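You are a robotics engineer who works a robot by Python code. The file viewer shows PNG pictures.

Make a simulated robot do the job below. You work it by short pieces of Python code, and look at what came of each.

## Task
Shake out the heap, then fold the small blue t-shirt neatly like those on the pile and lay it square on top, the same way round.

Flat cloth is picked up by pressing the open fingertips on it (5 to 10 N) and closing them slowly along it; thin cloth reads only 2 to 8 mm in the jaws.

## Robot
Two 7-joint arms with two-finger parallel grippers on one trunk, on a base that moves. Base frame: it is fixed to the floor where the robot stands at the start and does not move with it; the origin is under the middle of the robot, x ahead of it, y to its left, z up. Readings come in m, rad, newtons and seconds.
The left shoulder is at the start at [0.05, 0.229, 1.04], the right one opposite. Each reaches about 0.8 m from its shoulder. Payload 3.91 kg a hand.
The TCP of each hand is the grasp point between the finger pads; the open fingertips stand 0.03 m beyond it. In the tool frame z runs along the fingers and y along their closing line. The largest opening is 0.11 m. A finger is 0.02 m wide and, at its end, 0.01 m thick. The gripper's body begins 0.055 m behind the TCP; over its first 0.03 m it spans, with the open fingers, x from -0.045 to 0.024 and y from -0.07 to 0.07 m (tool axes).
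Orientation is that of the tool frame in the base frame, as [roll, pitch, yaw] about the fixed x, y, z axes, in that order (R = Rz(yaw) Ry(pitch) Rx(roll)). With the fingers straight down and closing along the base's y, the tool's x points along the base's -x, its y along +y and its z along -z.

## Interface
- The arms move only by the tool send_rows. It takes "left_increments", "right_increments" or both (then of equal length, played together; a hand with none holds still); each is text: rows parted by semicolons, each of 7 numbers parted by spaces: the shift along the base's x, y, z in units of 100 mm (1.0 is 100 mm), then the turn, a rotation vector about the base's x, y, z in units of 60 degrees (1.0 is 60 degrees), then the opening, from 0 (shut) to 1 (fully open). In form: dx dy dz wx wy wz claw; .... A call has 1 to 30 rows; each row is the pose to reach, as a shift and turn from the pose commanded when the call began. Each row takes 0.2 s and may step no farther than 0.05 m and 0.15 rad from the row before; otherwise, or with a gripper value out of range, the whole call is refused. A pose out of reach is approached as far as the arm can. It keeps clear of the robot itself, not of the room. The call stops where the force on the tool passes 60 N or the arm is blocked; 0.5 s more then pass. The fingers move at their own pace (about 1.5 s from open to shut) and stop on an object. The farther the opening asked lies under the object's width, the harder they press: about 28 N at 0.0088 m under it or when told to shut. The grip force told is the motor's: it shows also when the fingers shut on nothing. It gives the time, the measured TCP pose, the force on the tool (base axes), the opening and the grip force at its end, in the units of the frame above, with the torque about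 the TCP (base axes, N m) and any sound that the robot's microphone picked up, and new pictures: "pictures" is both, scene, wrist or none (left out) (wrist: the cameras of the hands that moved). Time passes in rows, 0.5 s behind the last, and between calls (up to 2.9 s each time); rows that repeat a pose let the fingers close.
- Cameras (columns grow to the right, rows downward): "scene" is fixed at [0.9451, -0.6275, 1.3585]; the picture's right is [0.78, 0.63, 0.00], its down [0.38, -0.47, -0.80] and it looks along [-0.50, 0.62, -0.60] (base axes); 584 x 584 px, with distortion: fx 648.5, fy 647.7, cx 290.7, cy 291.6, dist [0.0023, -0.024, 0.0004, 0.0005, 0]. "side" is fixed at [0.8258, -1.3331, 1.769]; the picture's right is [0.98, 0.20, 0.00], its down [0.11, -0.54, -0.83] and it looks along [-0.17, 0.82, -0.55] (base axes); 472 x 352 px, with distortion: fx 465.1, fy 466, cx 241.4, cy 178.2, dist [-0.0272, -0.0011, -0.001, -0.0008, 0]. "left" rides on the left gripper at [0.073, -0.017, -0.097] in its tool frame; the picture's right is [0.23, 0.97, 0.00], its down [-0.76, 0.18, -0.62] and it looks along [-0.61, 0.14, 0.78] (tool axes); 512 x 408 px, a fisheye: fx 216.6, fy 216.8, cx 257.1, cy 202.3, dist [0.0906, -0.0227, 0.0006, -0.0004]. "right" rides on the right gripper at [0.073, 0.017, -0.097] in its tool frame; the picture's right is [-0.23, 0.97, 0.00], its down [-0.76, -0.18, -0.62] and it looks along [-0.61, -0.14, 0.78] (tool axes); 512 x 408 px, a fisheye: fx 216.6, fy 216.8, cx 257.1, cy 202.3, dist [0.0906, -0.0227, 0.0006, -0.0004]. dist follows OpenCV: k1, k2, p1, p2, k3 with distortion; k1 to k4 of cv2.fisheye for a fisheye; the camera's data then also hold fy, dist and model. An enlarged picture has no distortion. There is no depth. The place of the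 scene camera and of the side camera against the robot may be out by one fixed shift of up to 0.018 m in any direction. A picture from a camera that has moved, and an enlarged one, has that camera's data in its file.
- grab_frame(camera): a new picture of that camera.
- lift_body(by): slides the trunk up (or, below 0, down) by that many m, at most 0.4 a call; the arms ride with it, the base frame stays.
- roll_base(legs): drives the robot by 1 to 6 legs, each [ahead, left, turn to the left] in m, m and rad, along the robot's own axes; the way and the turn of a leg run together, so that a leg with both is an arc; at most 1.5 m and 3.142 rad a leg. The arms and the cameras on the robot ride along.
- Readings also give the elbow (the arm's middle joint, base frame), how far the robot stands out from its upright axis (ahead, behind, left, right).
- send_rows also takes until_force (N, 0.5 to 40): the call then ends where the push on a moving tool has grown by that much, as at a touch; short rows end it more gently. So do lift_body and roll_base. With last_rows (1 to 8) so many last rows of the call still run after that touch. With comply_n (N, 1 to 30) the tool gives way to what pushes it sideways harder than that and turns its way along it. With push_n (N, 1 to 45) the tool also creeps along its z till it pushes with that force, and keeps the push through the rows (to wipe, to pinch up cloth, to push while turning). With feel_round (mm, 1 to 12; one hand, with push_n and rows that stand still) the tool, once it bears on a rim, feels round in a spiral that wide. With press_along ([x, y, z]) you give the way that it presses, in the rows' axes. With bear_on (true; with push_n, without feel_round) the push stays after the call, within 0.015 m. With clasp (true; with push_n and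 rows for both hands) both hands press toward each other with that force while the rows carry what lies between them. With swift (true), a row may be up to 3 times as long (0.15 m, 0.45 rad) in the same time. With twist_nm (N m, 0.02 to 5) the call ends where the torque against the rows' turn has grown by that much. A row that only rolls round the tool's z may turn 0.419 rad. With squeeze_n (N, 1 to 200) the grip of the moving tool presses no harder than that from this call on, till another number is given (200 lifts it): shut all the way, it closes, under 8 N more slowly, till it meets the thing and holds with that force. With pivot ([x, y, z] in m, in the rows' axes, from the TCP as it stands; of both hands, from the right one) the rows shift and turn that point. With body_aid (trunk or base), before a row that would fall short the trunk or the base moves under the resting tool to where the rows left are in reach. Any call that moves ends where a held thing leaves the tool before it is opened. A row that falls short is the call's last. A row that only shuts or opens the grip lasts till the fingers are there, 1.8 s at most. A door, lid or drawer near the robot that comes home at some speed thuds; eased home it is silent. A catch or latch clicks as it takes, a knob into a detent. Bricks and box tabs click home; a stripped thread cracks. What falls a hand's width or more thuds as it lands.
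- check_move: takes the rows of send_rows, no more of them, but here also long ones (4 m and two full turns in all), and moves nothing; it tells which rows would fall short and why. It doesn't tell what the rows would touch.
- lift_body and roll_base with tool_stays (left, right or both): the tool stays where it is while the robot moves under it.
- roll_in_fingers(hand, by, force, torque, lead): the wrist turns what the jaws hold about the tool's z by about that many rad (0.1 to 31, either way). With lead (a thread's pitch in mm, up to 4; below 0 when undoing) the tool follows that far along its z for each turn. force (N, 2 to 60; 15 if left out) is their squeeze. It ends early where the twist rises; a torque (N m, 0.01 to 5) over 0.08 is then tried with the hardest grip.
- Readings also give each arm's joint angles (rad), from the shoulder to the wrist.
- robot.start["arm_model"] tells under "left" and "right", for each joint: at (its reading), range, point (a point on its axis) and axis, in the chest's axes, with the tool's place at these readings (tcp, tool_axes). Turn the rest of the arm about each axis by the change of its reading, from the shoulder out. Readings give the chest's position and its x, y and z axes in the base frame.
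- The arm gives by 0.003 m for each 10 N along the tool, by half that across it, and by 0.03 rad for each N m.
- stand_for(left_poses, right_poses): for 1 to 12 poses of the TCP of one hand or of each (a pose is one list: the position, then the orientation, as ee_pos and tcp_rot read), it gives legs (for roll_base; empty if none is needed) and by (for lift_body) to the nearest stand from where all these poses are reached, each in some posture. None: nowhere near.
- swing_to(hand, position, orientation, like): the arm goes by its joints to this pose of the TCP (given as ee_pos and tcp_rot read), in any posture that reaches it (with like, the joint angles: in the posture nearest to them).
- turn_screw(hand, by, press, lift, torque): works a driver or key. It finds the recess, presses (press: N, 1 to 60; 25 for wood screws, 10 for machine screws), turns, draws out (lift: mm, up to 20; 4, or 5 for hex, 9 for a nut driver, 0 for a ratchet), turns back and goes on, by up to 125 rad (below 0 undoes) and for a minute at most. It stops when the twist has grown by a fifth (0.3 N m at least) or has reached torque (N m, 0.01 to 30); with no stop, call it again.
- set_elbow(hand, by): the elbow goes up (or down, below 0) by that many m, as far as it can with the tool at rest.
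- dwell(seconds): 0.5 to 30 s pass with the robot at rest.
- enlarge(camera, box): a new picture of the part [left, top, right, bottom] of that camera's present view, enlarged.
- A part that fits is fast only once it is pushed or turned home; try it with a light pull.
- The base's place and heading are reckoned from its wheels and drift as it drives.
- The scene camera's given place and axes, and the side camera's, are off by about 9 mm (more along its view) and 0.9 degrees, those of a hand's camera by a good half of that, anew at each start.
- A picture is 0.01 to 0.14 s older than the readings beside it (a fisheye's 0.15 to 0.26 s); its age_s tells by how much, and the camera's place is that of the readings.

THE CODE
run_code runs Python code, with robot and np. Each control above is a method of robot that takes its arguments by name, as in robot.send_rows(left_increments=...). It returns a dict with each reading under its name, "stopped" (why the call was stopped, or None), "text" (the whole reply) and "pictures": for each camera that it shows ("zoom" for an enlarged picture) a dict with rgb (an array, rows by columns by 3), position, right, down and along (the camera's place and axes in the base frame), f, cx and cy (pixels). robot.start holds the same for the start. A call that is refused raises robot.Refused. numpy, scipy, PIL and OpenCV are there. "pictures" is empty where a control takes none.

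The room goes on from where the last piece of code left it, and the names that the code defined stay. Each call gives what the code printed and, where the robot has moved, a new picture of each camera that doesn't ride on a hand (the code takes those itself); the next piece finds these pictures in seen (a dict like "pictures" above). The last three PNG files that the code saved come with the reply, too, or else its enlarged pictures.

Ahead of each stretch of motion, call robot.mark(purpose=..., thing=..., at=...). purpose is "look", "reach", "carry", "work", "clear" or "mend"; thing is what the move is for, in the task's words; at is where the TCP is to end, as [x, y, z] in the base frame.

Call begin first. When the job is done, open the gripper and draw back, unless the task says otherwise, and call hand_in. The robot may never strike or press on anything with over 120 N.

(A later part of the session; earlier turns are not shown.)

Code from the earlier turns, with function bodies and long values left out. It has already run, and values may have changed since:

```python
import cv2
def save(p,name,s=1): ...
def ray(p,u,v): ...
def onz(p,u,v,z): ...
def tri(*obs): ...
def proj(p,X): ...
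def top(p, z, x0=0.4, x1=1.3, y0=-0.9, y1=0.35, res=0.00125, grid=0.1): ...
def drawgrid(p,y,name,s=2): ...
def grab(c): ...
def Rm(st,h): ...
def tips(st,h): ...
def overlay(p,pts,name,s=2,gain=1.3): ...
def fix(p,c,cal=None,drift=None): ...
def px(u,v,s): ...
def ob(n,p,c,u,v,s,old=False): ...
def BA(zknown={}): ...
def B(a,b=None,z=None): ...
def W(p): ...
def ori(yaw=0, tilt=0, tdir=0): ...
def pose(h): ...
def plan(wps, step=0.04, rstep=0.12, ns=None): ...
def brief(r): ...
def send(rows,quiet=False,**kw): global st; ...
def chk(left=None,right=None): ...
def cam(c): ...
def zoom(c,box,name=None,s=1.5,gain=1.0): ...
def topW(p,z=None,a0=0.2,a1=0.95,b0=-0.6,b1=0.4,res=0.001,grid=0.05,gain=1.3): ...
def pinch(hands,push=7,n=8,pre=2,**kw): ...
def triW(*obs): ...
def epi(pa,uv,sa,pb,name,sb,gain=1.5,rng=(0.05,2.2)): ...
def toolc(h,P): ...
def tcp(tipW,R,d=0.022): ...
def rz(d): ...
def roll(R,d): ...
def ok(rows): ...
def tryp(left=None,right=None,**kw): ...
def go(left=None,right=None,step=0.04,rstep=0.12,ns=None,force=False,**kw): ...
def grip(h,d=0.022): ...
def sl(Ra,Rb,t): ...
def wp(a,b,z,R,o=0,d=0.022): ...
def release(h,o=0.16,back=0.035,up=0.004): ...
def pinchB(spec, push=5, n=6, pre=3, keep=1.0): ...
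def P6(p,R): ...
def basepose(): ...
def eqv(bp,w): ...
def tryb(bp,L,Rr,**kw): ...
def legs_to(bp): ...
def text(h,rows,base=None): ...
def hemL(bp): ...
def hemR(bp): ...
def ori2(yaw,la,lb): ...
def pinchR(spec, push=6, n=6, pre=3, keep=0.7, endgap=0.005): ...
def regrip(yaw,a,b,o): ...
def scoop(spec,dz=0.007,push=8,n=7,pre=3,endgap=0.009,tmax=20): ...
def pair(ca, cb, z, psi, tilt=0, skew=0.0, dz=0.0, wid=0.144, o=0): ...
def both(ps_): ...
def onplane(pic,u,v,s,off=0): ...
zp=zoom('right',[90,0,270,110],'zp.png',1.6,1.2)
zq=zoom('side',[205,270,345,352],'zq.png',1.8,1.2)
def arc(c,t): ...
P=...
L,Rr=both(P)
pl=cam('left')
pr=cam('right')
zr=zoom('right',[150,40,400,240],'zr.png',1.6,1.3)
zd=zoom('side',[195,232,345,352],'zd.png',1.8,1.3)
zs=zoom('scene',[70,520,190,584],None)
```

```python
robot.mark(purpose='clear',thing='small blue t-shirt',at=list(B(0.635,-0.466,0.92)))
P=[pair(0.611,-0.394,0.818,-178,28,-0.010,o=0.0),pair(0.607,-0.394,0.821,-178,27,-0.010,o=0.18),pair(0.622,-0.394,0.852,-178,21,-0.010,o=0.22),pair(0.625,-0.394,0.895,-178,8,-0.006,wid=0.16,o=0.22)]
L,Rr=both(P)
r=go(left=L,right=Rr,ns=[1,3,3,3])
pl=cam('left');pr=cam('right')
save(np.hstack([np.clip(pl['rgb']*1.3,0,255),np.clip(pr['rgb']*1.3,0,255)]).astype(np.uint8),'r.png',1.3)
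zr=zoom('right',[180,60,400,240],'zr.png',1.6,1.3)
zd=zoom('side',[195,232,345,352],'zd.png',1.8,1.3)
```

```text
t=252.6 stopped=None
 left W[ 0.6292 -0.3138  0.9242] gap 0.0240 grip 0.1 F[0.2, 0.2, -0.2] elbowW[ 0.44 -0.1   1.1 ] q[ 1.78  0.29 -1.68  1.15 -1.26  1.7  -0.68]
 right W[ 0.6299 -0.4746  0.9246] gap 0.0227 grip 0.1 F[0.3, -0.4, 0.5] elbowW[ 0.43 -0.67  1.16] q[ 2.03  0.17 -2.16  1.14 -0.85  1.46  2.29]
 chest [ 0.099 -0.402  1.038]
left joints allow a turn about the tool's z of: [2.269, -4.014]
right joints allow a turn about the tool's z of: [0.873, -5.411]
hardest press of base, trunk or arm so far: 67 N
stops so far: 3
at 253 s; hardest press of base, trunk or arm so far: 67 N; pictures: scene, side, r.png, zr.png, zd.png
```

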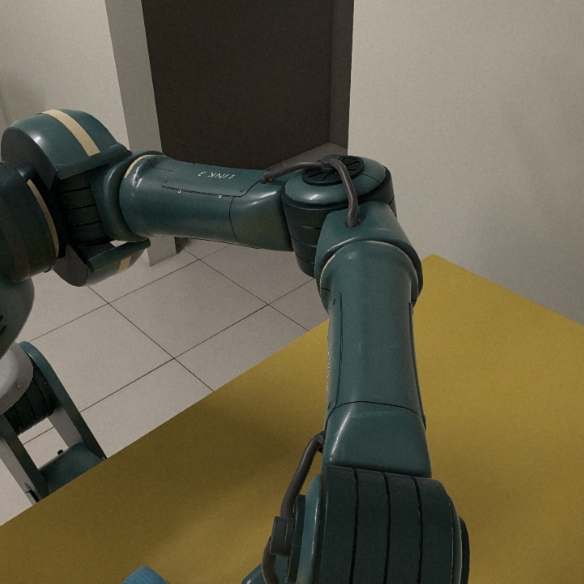

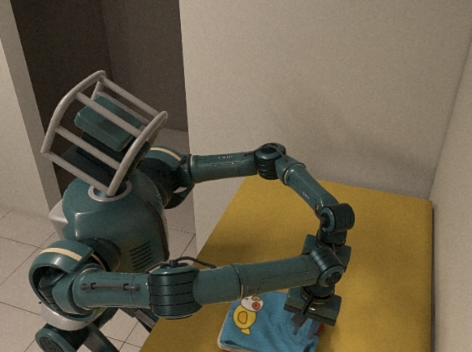

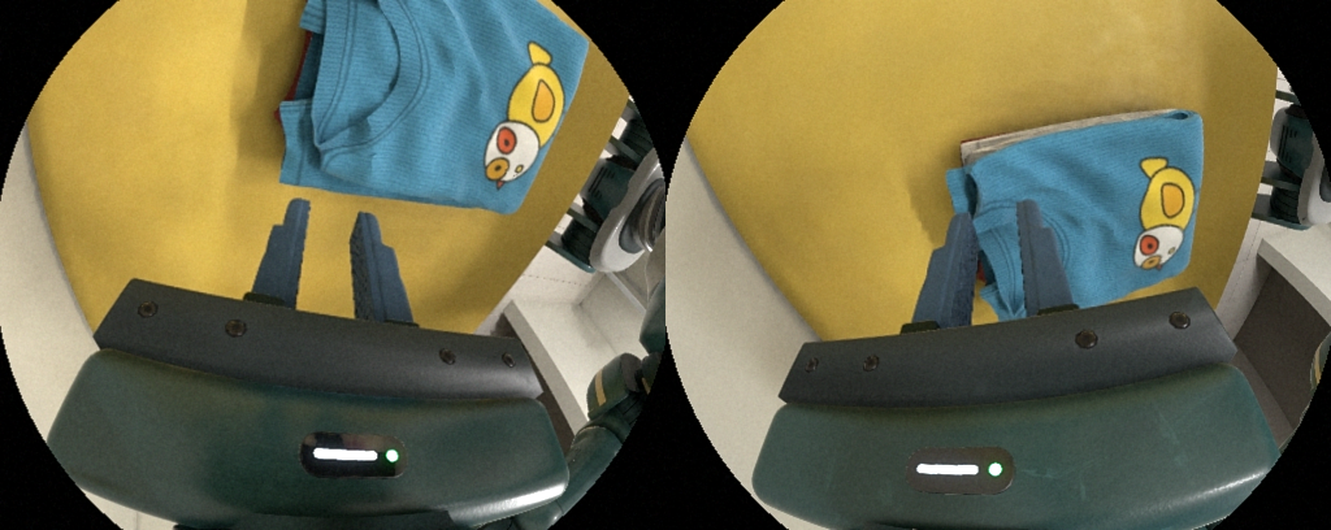

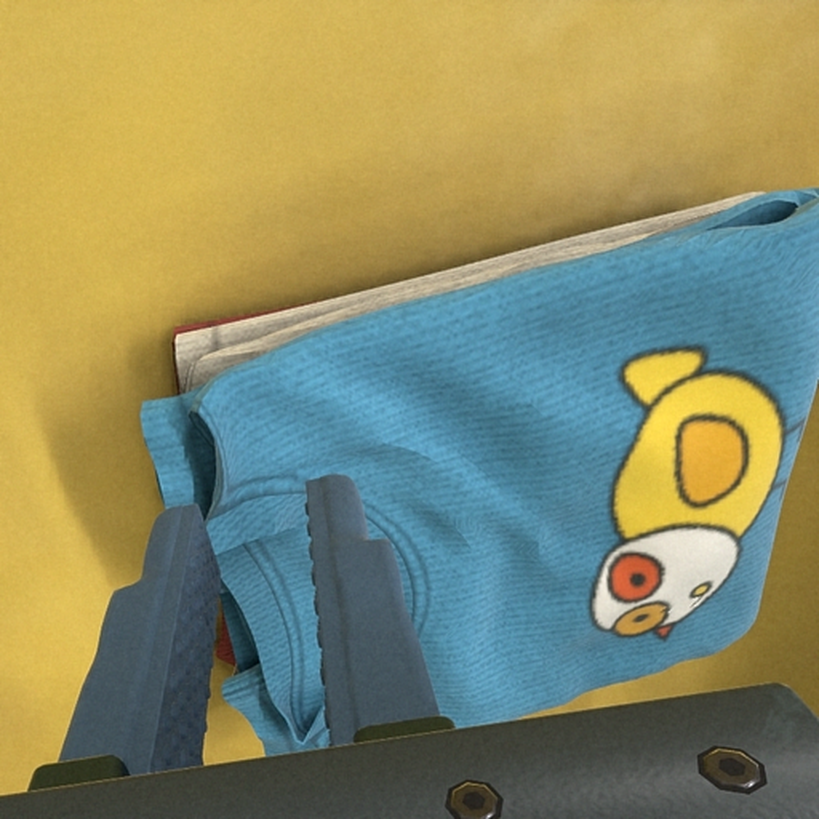

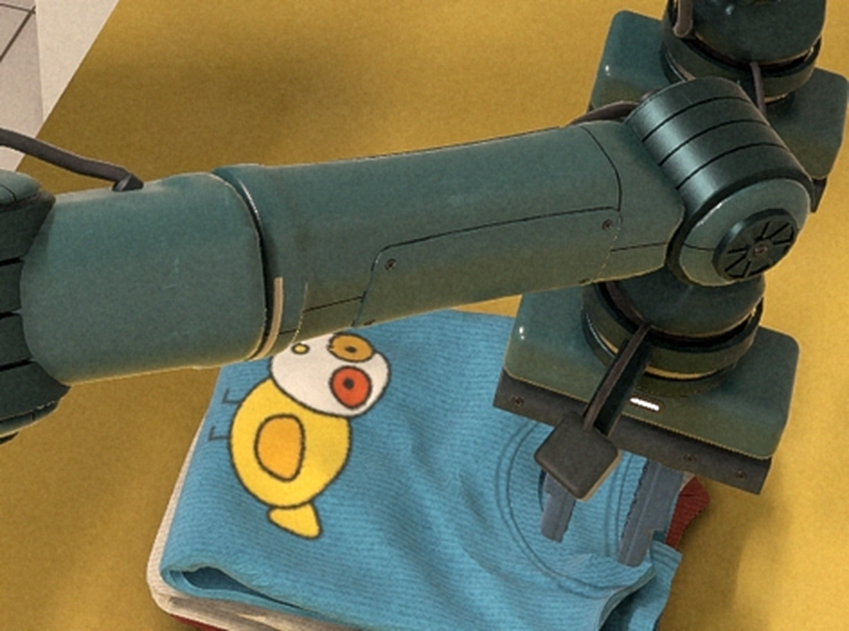

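```python
zl=zoom('left',[195,0,465,190],'zl.png',2.0,1.3)
zr=zoom('right',[200,70,430,260],'zr.png',2.0,1.3)
save(np.hstack([topW(pl,z=0.82,a0=0.37,a1=0.71,b0=-0.54,b1=-0.26,res=0.0006),topW(pr,z=0.82,a0=0.37,a1=0.71,b0=-0.54,b1=-0.26,res=0.0006)]),'t.png',1.3)
```

```text
at 253 s; hardest press of base, trunk or arm so far: 67 N; pictures: zl.png, zr.png, t.png
```

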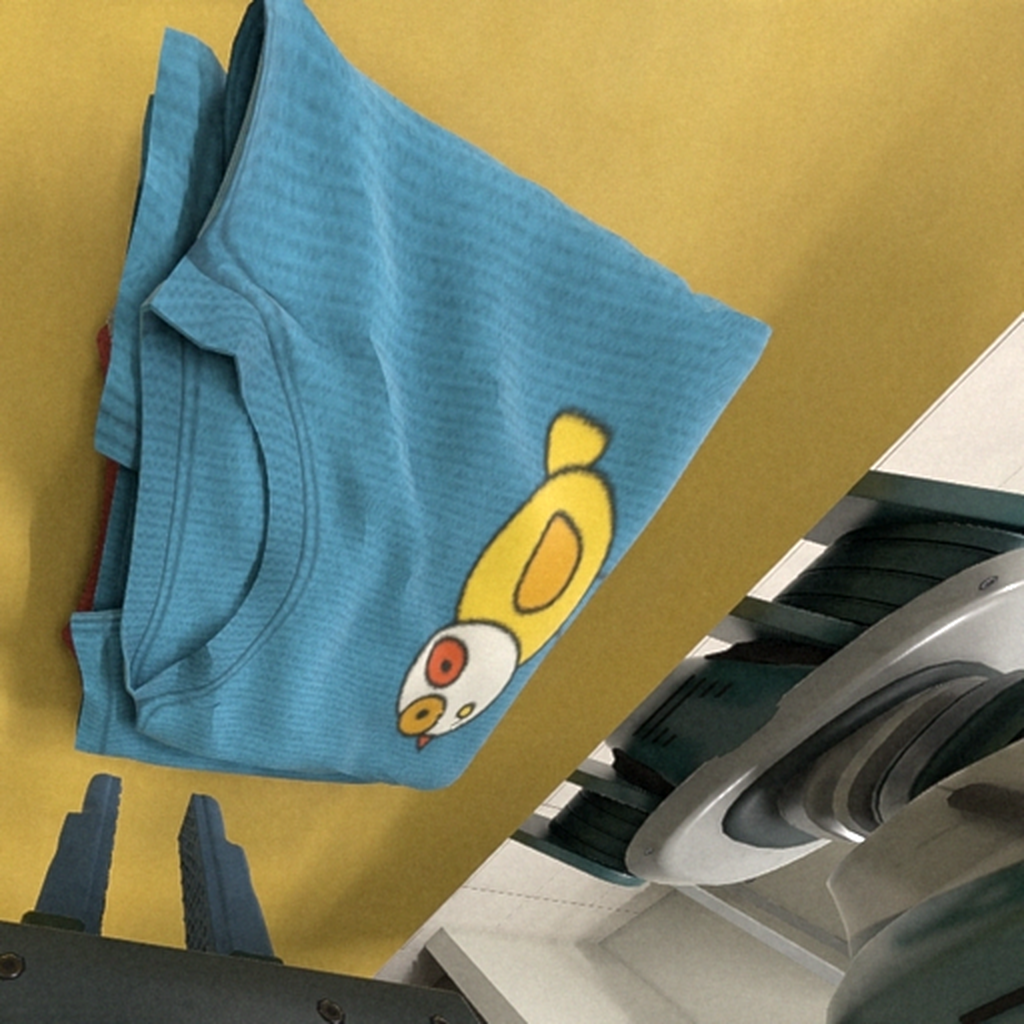

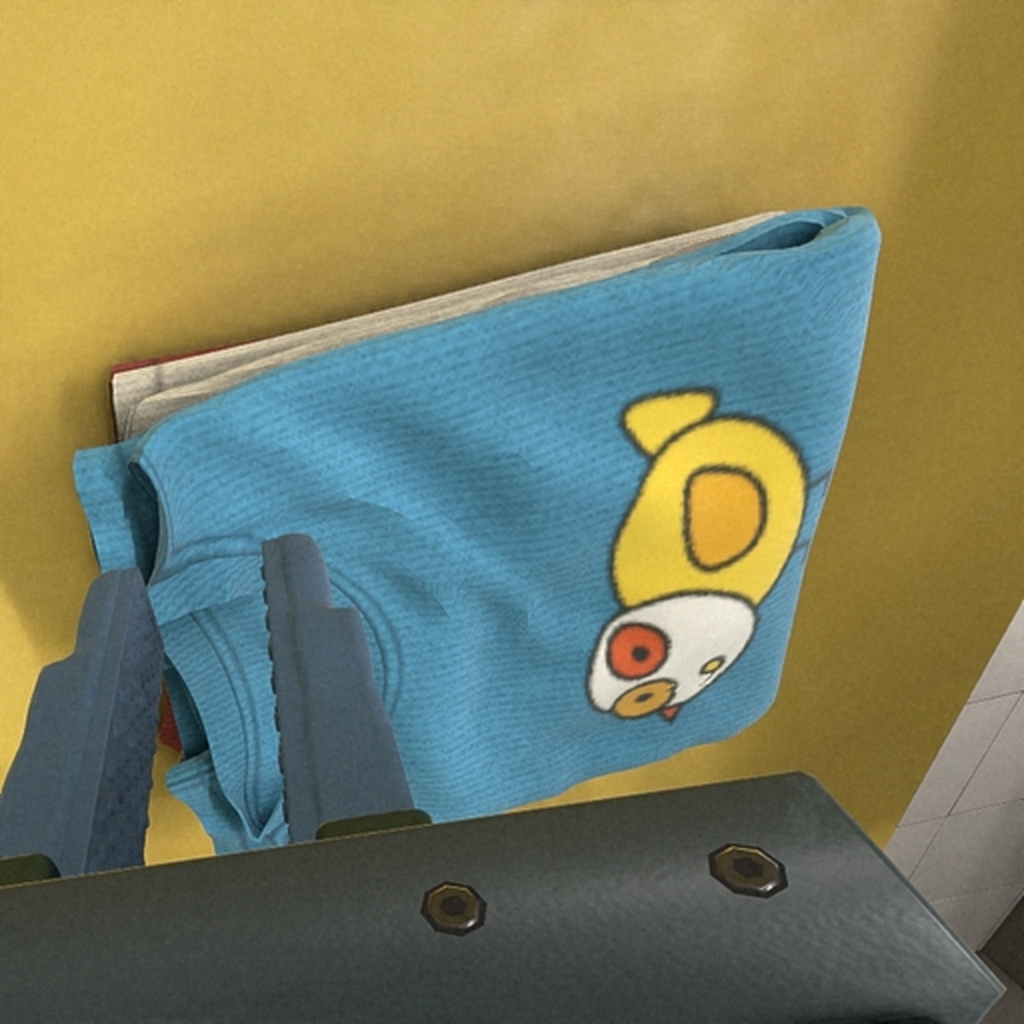

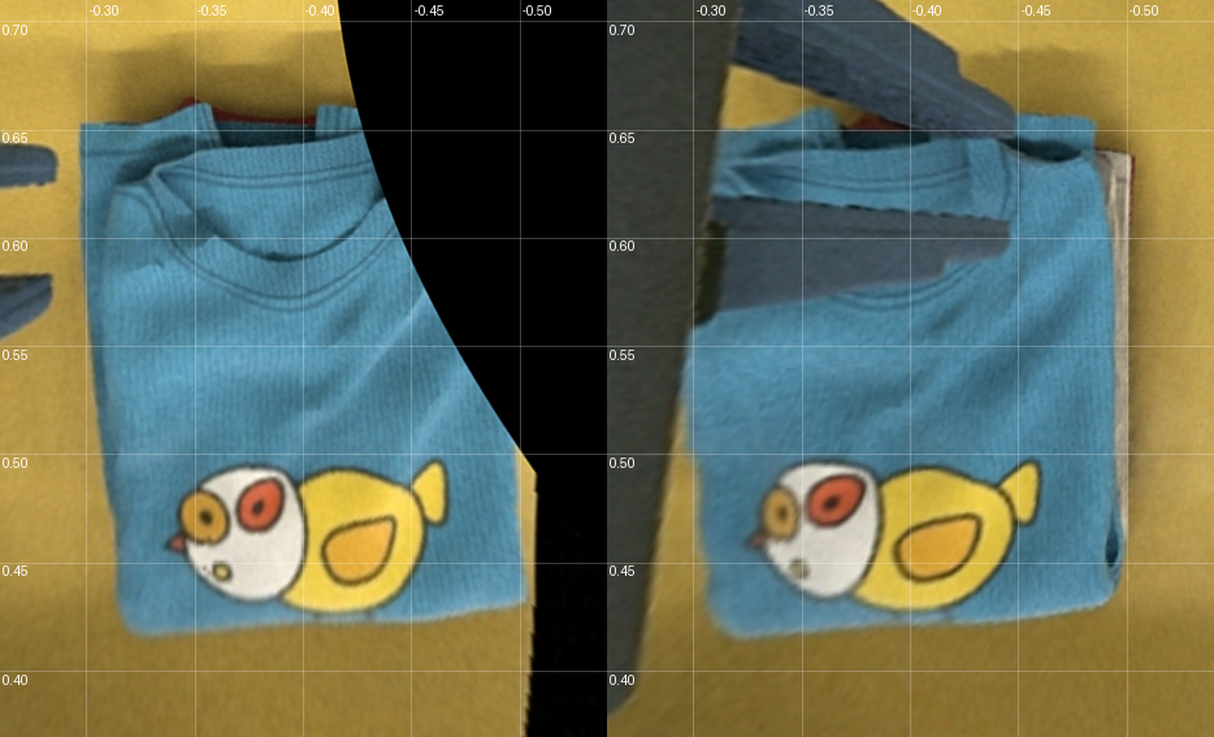

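```python
for n_,o in dict(eye=((446,665),(640,654)),eye2=((421,715),(643,697)),beak=((421,750),(671,720)),dot=((465,711),(711,665)),tail=((556,413),(625,410)),tail2=((612,437),(716,395)),neckL=((130,688),(259,838)),hemLin=((74,614),(168,772)),hemR=((166,30),(75,451)),shR=((257,3),(130,462)),cornR=((770,330),(878,232)),cornL=((447,786),(772,710))).items():
    print(n_,triW((zl,*o[0],2.0),(zr,*o[1],2.0)))
# plane sweep for a height map
As=np.arange(0.67,0.40,-0.001);Bs=np.arange(-0.28,-0.52,-0.001);X,Y=np.meshgrid(As,Bs,indexing='ij')
def warp(p,z):
    uv=proj(p,B(np.stack([X,Y,np.full_like(X,z)],-1).reshape(-1,3))).reshape(*X.shape,2).astype(np.float32)
    g=p['rgb'].astype(np.float32).mean(2);return cv2.remap(g,uv[...,0],uv[...,1],cv2.INTER_LINEAR)
def ncc(a,b,s=5):
    f=lambda x:cv2.GaussianBlur(x,(0,0),s);a=a-f(a);b=b-f(b);return f(a*b)/np.sqrt(f(a*a)*f(b*b)+1e-3)
def hmap(p1,p2):
    Z=np.arange(0.795,0.865,0.001);C=np.array([ncc(warp(p1,z),warp(p2,z)) for z in Z]);return Z[C.argmax(0)],C.max(0)
H,Cf=hmap(zl,zr)
print('   b:',' '.join('%4d'%(b*1000) for b in Bs[20:221:20]))
for i in range(20,250,20): print('%.3f'%As[i],' '.join('%4d'%(H[i,j]*1000) if Cf[i,j]>0.5 else '   .' for j in range(20,221,20)))
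```

```text
eye (array([ 0.4922, -0.3798,  0.8389]), [0.0007, 0.0007])
eye2 (array([ 0.4855, -0.3566,  0.836 ]), [0.0004, 0.0004])
beak (array([ 0.4713, -0.3401,  0.8351]), [0.0001, 0.0001])
dot (array([ 0.4621, -0.3637,  0.8359]), [0.0005, 0.0005])
tail (array([ 0.5021, -0.4604,  0.8273]), [0.0012, 0.0012])
tail2 (array([ 0.4793, -0.4603,  0.8327]), [0.0009, 0.0009])
neckL (array([ 0.6328, -0.3369,  0.8388]), [0.0017, 0.0017])
hemLin (array([ 0.6602, -0.3544,  0.8105]), [0.0009, 0.0009])
hemR (array([ 0.6552, -0.4832,  0.8142]), [0.001, 0.001])
shR (array([ 0.6387, -0.4831,  0.835 ]), [0.0004, 0.0004])
cornR (array([ 0.4506, -0.4932,  0.837 ]), [0.0021, 0.0021])
cornL (array([ 0.4196, -0.319 ,  0.8222]), [0.0018, 0.0018])
   b: -300 -320 -340 -360 -380 -400 -420 -440 -460 -480 -500
0.650    .    .  813  811  810  816    .    .  822    .    .
0.630    .    .    .  807  809  812    .  834  835  832    .
0.610    .    .    .    .    .    .    .    .    .    .    .
0.590  813    .    .    .    .    .    .    .  850  824    .
0.570  817    .    .    .    .  824  822  826  826    .  839
0.550    .  836    .    .    .  831    .  824  826    .    .
0.530    .    .    .    .    .  831  833    .  832    .    .
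0.510    .    .    .  837  833  831    .    .    .    .    .
0.490    .  830  834    .  837  837  832  833  829    .    .
0.470    .    .  836  837  838  840  832  833  831    .  821
0.450    .  831    .    .  836    .  833  834    .    .    .
0.430    .  831  823    .    .    .    .    .  825  823    .
at 253 s; hardest press of base, trunk or arm so far: 67 N; pictures: none, as the robot has not moved
```

```python
robot.mark(purpose='work',thing='small blue t-shirt: pat the shoulders flat',at=list(B(0.578,-0.473,0.83)))
P=[pair(0.575,-0.401,0.868,-178,2,-0.004,wid=0.148,o=0.58),pair(0.566,-0.402,0.842,-178,0,0.0,wid=0.144,o=0.68),pair(0.575,-0.402,0.816,-178,0,0.0,wid=0.144,o=0.68),pair(0.576,-0.402,0.799,-178,0,0.0,wid=0.144,o=0.68)]
L,Rr=both(P)
r=go(left=L,right=Rr,ns=[3,2,3,3])
pl=cam('left');pr=cam('right')
save(np.hstack([np.clip(pl['rgb']*1.3,0,255),np.clip(pr['rgb']*1.3,0,255)]).astype(np.uint8),'r.png',1.3)
zd=zoom('side',[195,232,345,352],'zd.png',1.8,1.3)
```

```text
t=255.0 stopped=None
 left W[ 0.5735 -0.3304  0.8382] gap 0.0747 grip 0.4 F[-2.4, 1.3, 16.8] elbowW[ 0.44 -0.07  1.07] q[ 1.7   0.41 -1.77  1.59 -1.45  1.41 -0.39]
 right W[ 0.5774 -0.4733  0.836 ] gap 0.0750 grip 0.8 F[-2.1, -0.5, 14.5] elbowW[ 0.43 -0.69  1.16] q[ 2.03  0.26 -2.26  1.58 -1.06  1.06  2.57]
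 chest [ 0.096 -0.402  1.039]
left joints allow a turn about the tool's z of: [2.618, -3.665]
right joints allow a turn about the tool's z of: [0.524, -5.585]
hardest press of base, trunk or arm so far: 67 N
stops so far: 3
at 255 s; hardest press of base, trunk or arm so far: 67 N; pictures: scene, side, r.png, zd.png
```

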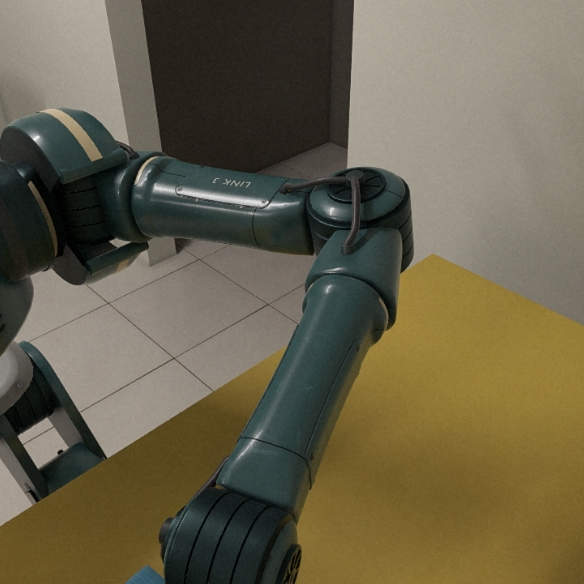

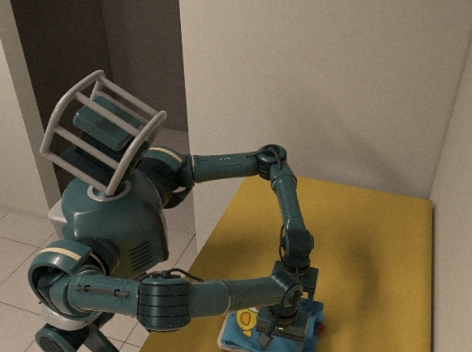

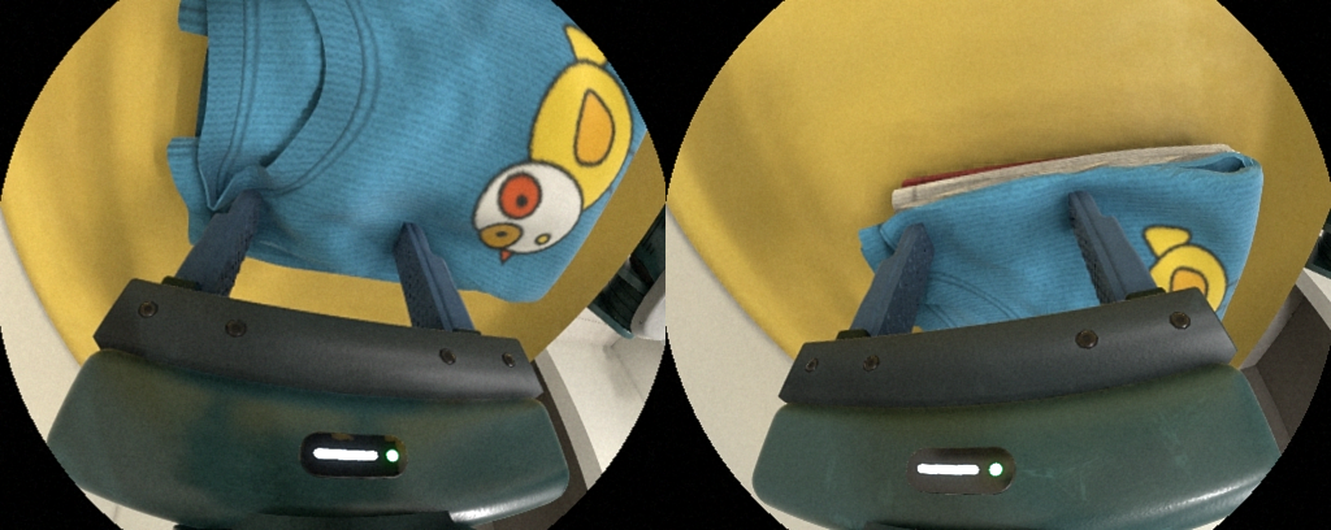

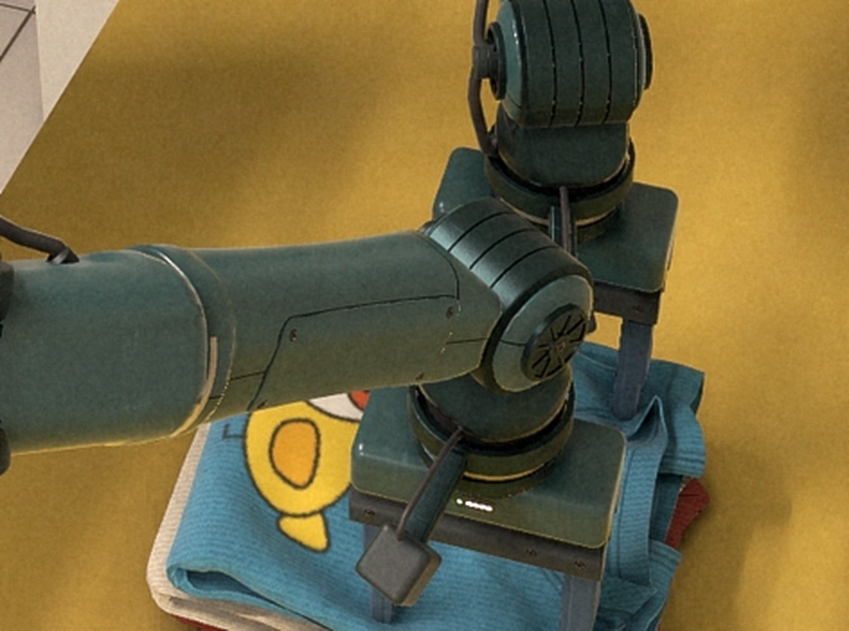

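```python
robot.mark(purpose='work',thing='small blue t-shirt: pat the fold edge flat',at=list(B(0.487,-0.478,0.836)))
P=[pair(0.574,-0.402,0.838,-178,0,0.0,o=0.68),pair(0.535,-0.404,0.858,-178,0,0.004,o=0.62),pair(0.487,-0.407,0.845,-178,0,0.008,o=0.56),pair(0.481,-0.407,0.818,-178,0,0.008,o=0.56),pair(0.480,-0.407,0.802,-178,0,0.008,o=0.56)]
L,Rr=both(P)
r=go(left=L,right=Rr,ns=[2,2,2,2,2])
pl=cam('left');pr=cam('right')
save(np.hstack([np.clip(pl['rgb']*1.3,0,255),np.clip(pr['rgb']*1.3,0,255)]).astype(np.uint8),'r.png',1.3)
zd=zoom('side',[195,232,345,352],'zd.png',1.8,1.3)
```

```text
t=257.8 stopped=None
 left W[ 0.4699 -0.3358  0.8369] gap 0.0615 grip 0.1 F[-7.0, 4.6, 33.4] elbowW[ 0.43 -0.04  1.08] q[ 1.74  0.48 -1.79  2.   -1.49  1.38 -0.05]
 right W[ 0.4836 -0.4781  0.8353] gap 0.0617 grip 0.3 F[-7.5, -2.7, 27.9] elbowW[ 0.41 -0.71  1.2 ] q[ 2.16  0.31 -2.3   1.96 -1.14  0.94  2.83]
 chest [ 0.095 -0.402  1.038]
left joints allow a turn about the tool's z of: [2.967, -2.967]
right joints allow a turn about the tool's z of: [0.349, -5.934]
hardest press of base, trunk or arm so far: 67 N
stops so far: 3
at 258 s; hardest press of base, trunk or arm so far: 67 N; pictures: scene, side, r.png, zd.png
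```

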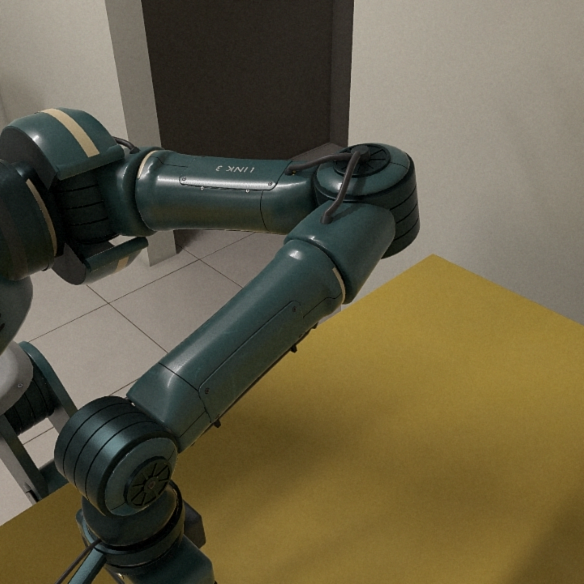

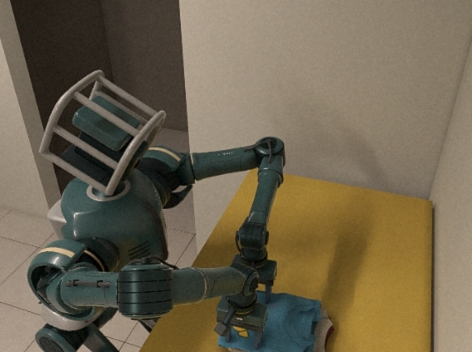

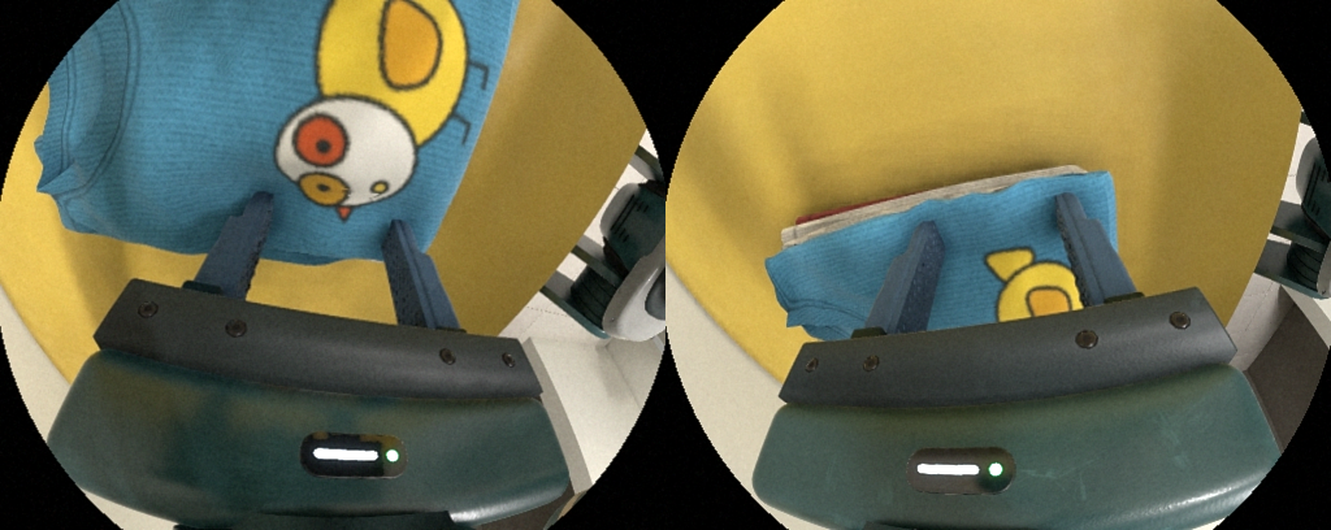

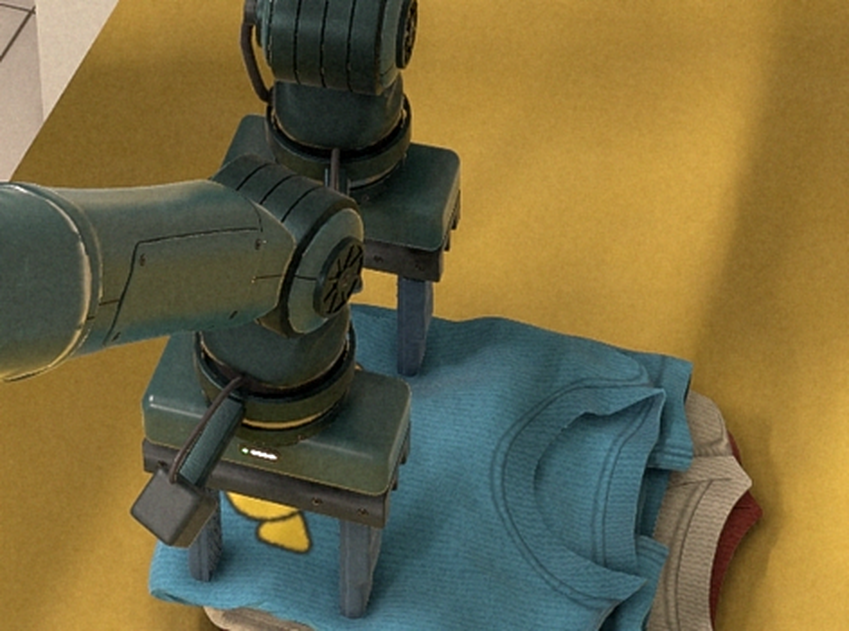

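```python
robot.mark(purpose='mend',thing='small blue t-shirt: lift off after the pile slid',at=list(B(0.484,-0.478,0.92)))
rows={}
for h in('left','right'):
    p,R=pose(h);rows[h]=[(p+[0,0,dz_],R,0.56) for dz_ in (0.008,0.02,0.04,0.065,0.088,0.10)]
r=send(rows)
pl=cam('left');pr=cam('right')
save(np.hstack([np.clip(pl['rgb']*1.3,0,255),np.clip(pr['rgb']*1.3,0,255)]).astype(np.uint8),'r.png',1.3)
zd=zoom('side',[195,232,345,352],'zd.png',1.8,1.3)
zr=zoom('right',[100,70,360,270],'zr.png',2.0,1.3)
```

```text
t=260.9 stopped=None
 left W[ 0.4742 -0.3343  0.9225] gap 0.0617 grip 0.1 F[-0.1, 0.0, 0.1] elbowW[ 0.42 -0.04  1.12] q[ 1.89  0.5  -1.67  1.96 -1.29  1.52 -0.1 ]
 right W[ 0.4872 -0.479   0.9247] gap 0.0617 grip 0.1 F[0.0, -0.1, 0.5] elbowW[ 0.37 -0.73  1.23] q[ 2.32  0.38 -2.17  1.94 -0.97  1.15  2.74]
 chest [ 0.099 -0.402  1.038]
left joints allow a turn about the tool's z of: [2.967, -3.665]
right joints allow a turn about the tool's z of: [0.524, -5.934]
hardest press of base, trunk or arm so far: 67 N
stops so far: 3
at 261 s; hardest press of base, trunk or arm so far: 67 N; pictures: scene, side, r.png, zd.png, zr.png
```

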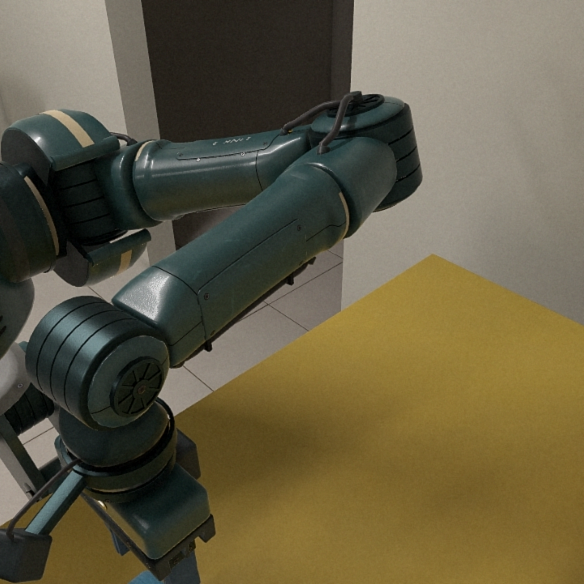

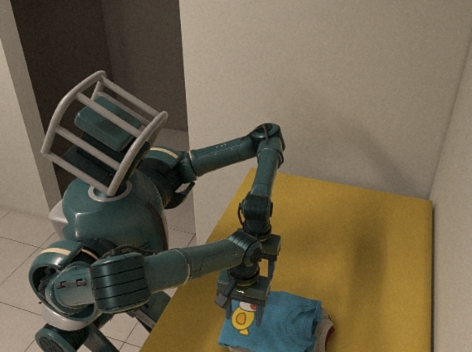

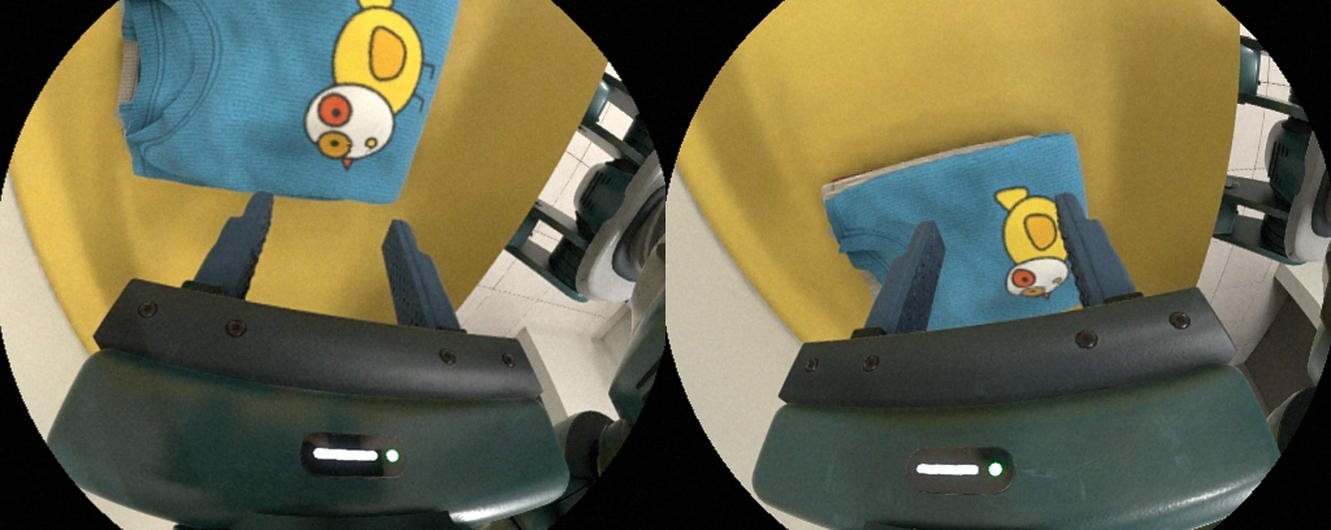

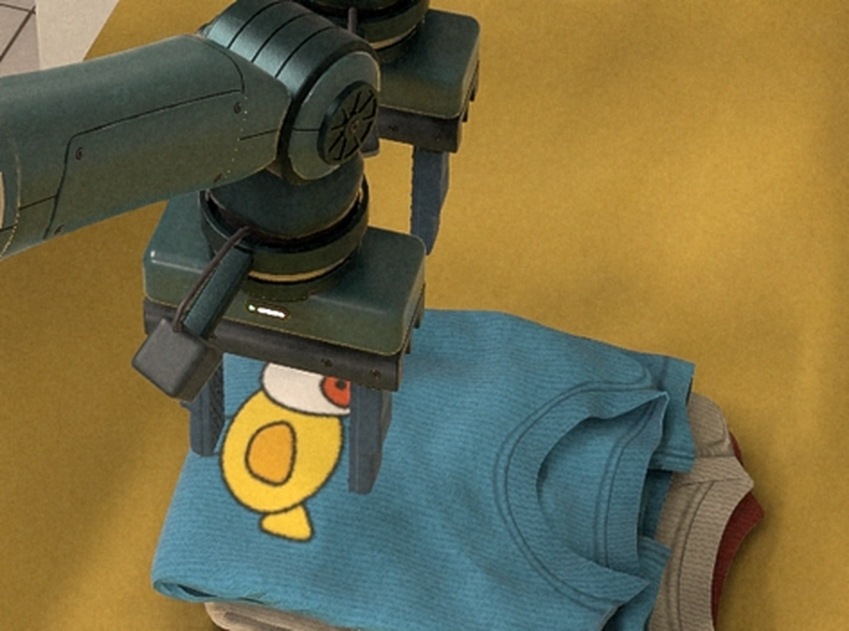

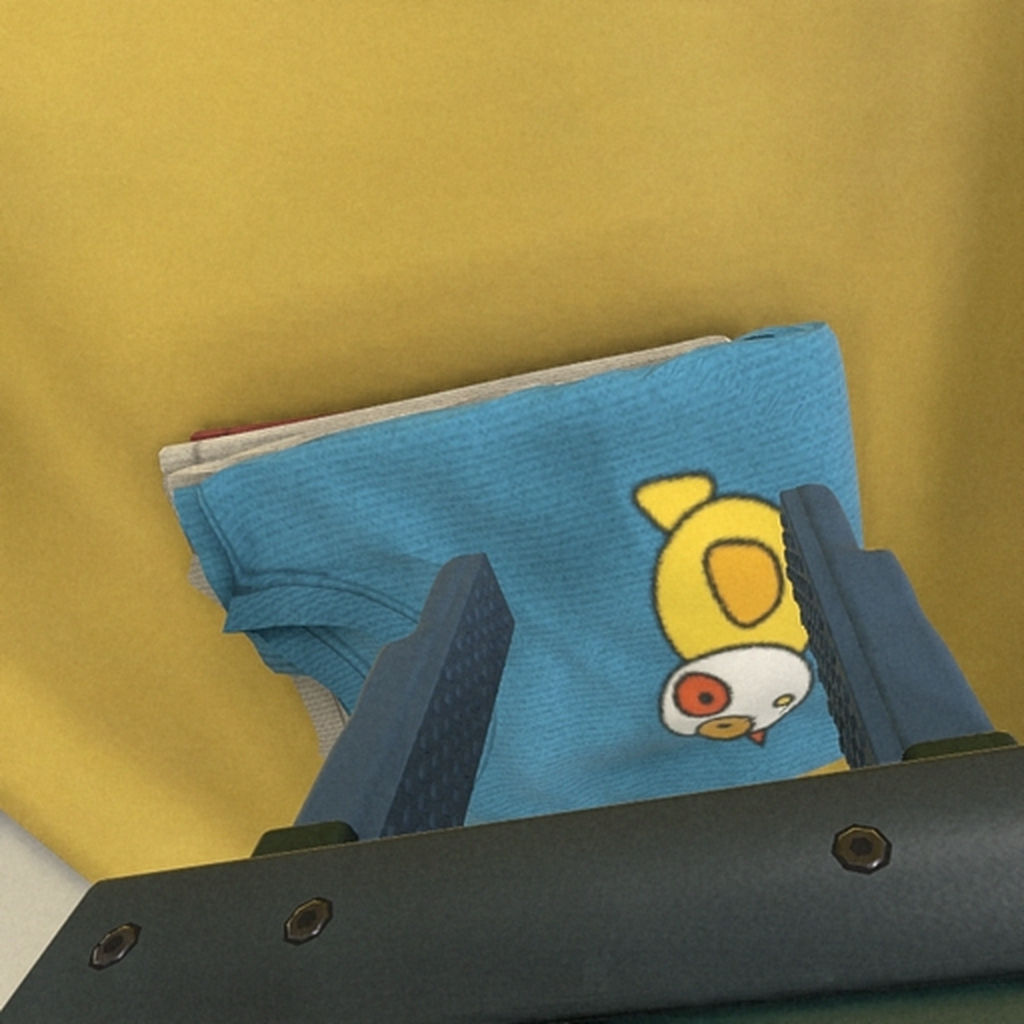

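```python
f=lambda pic,u,v,s,z:W(onz(pic,*px(u,v,s),z)).round(4)
print('cream tipL before',f(zq,710,398,1.8,0.785),'now',f(zd,753,485,1.8,0.785))
print('red tipL before',f(zq,724,432,1.8,0.765),'now',f(zd,763,514,1.8,0.765))
print('cream tipR before',f(zq,671,606,1.8,0.785))
zq2=zoom('side',[205,270,345,352],'zq2.png',1.8,1.3)
zl=zoom('left',[70,0,370,170],'zl.png',2.0,1.3)
save(np.hstack([topW(pl,z=0.815,a0=0.37,a1=0.71,b0=-0.54,b1=-0.26,res=0.0006),topW(pr,z=0.815,a0=0.37,a1=0.71,b0=-0.54,b1=-0.26,res=0.0006)]),'t.png',1.3)
```

```text
cream tipL before [ 0.6562 -0.3391  0.785 ] now [ 0.6833 -0.3383  0.785 ]
red tipL before [ 0.6642 -0.3386  0.765 ] now [ 0.6904 -0.3378  0.765 ]
cream tipR before [ 0.6598 -0.4455  0.785 ]
at 261 s; hardest press of base, trunk or arm so far: 67 N; pictures: zq2.png, zl.png, t.png
```

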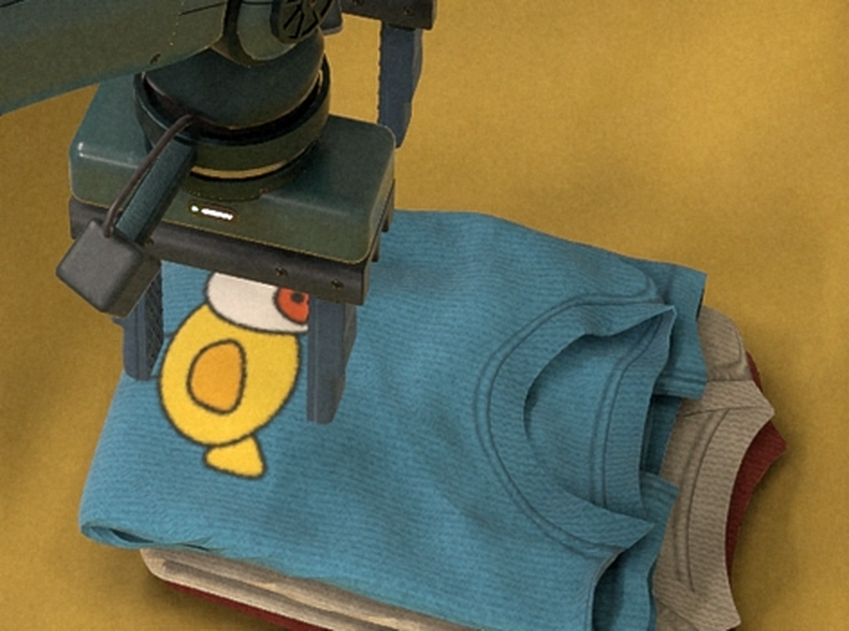

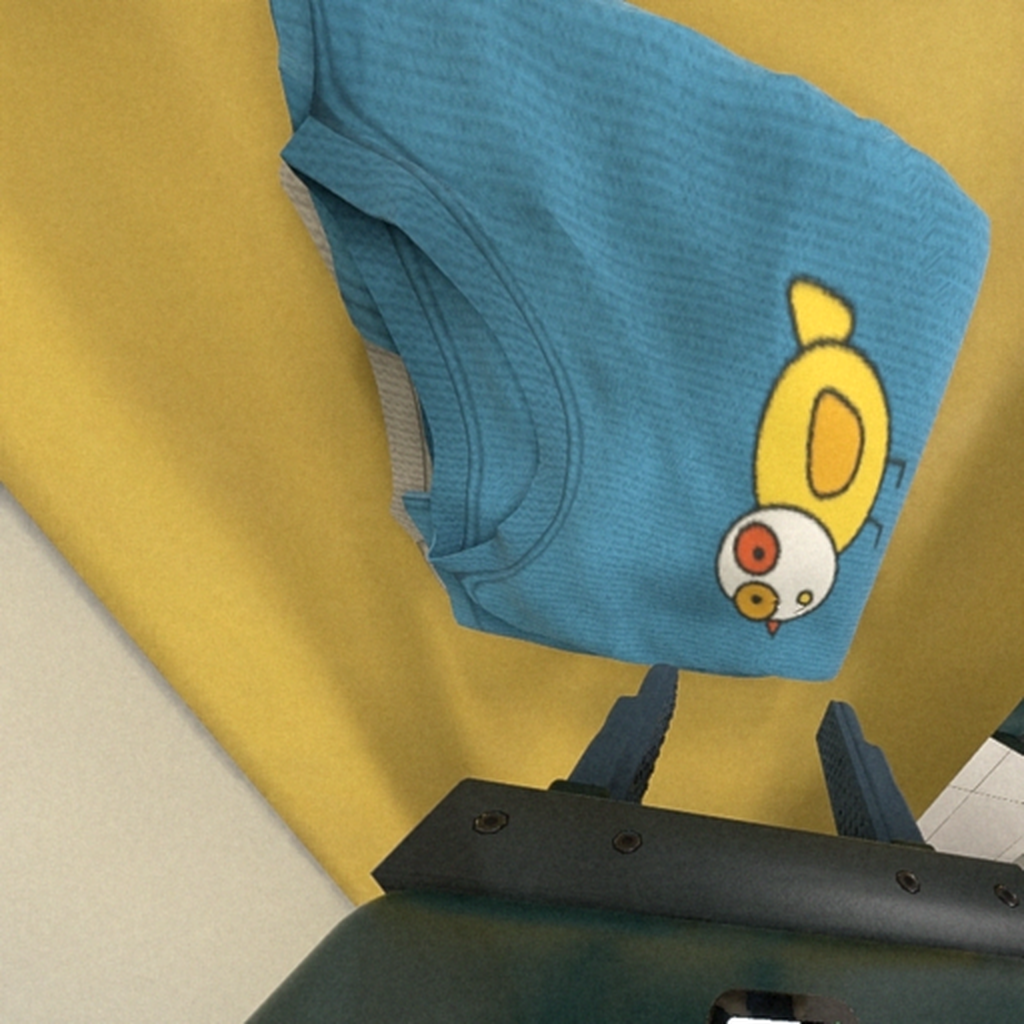

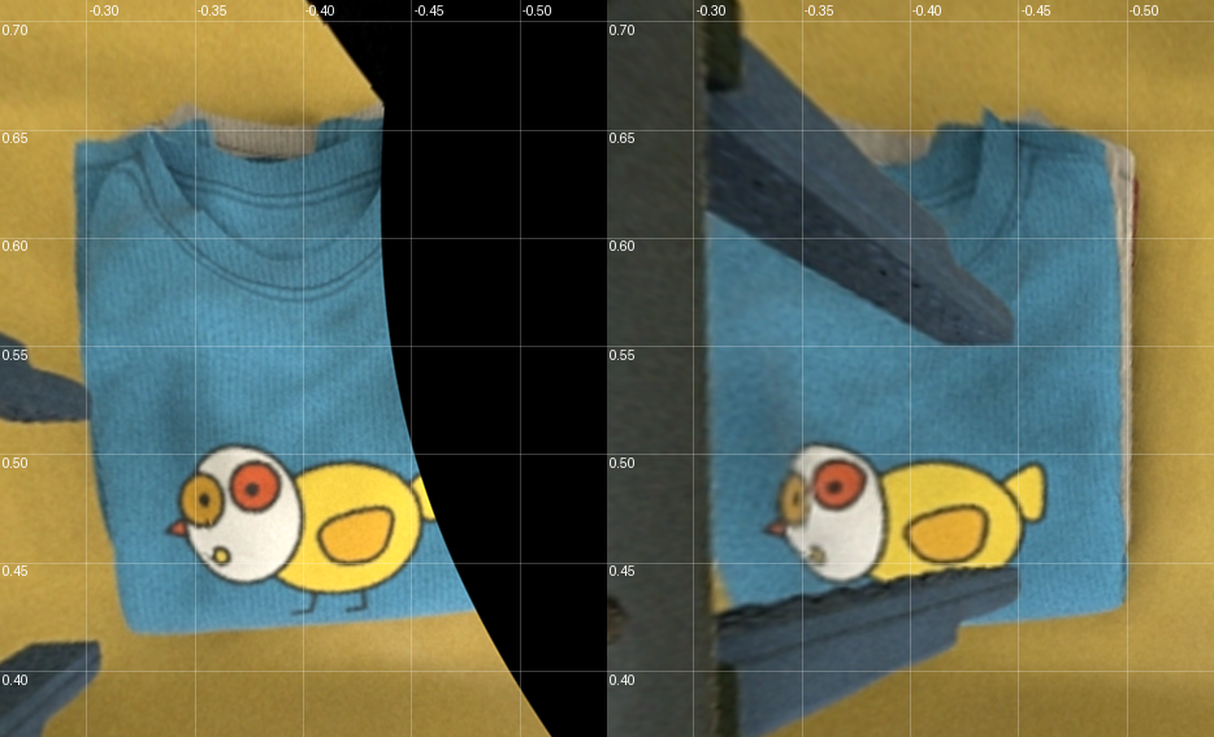

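```python
def straddle(pa,pz,g,t,cb=-0.398,wid=0.156,o=None):
    # pa,pz: pad corner of the rear (upper) finger; g: gap; t: tilt toward the robot
    tr=np.radians(t);return pair(pa+g/2*np.cos(tr),cb,pz-g/2*np.sin(tr),-178,t,0.0,wid=wid,o=min(1,g/0.11) if o is None else o)
robot.mark(purpose='mend',thing='the pile: slide it back under the small blue t-shirt',at=list(B(0.65,-0.476,0.822)))
P=[straddle(0.535,0.893,0.095,9),straddle(0.586,0.862,0.11,15),straddle(0.591,0.835,0.11,16),straddle(0.591,0.812,0.11,16)]
L,Rr=both(P)
L2,R2=both([straddle(0.591,0.80,0.11,16),straddle(0.591,0.80,0.06,24)])
o,t,_=tryp(L+L2,Rr+R2);print(o,t[:300])
if o:
    r=go(left=L,right=Rr,ns=[4,3,2,3])
    pl=cam('left');pr=cam('right')
    save(np.hstack([np.clip(pl['rgb']*1.3,0,255),np.clip(pr['rgb']*1.3,0,255)]).astype(np.uint8),'r.png',1.5)
    zq2=zoom('side',[205,252,355,352],'zq2.png',1.8,1.3)
```

```text
True every row is in reach
t=264.3 stopped=None
 left W[ 0.649  -0.3205  0.8255] gap 0.1100 grip 0.2 F[-0.4, 0.1, 0.4] elbowW[ 0.46 -0.15  1.04] q[ 1.58  0.14 -1.73  0.84 -1.27  1.67 -0.86]
 right W[ 0.6549 -0.476   0.826 ] gap 0.1098 grip 0.0 F[-0.1, -0.1, 1.3] elbowW[ 0.46 -0.63  1.08] q[ 1.74  0.05 -2.17  0.78 -0.86  1.54  2.11]
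 chest [ 0.098 -0.402  1.038]
left joints allow a turn about the tool's z of: [2.094, -4.014]
right joints allow a turn about the tool's z of: [0.873, -5.061]
hardest press of base, trunk or arm so far: 67 N
stops so far: 3
at 264 s; hardest press of base, trunk or arm so far: 67 N; pictures: scene, side, r.png, zq2.png
```

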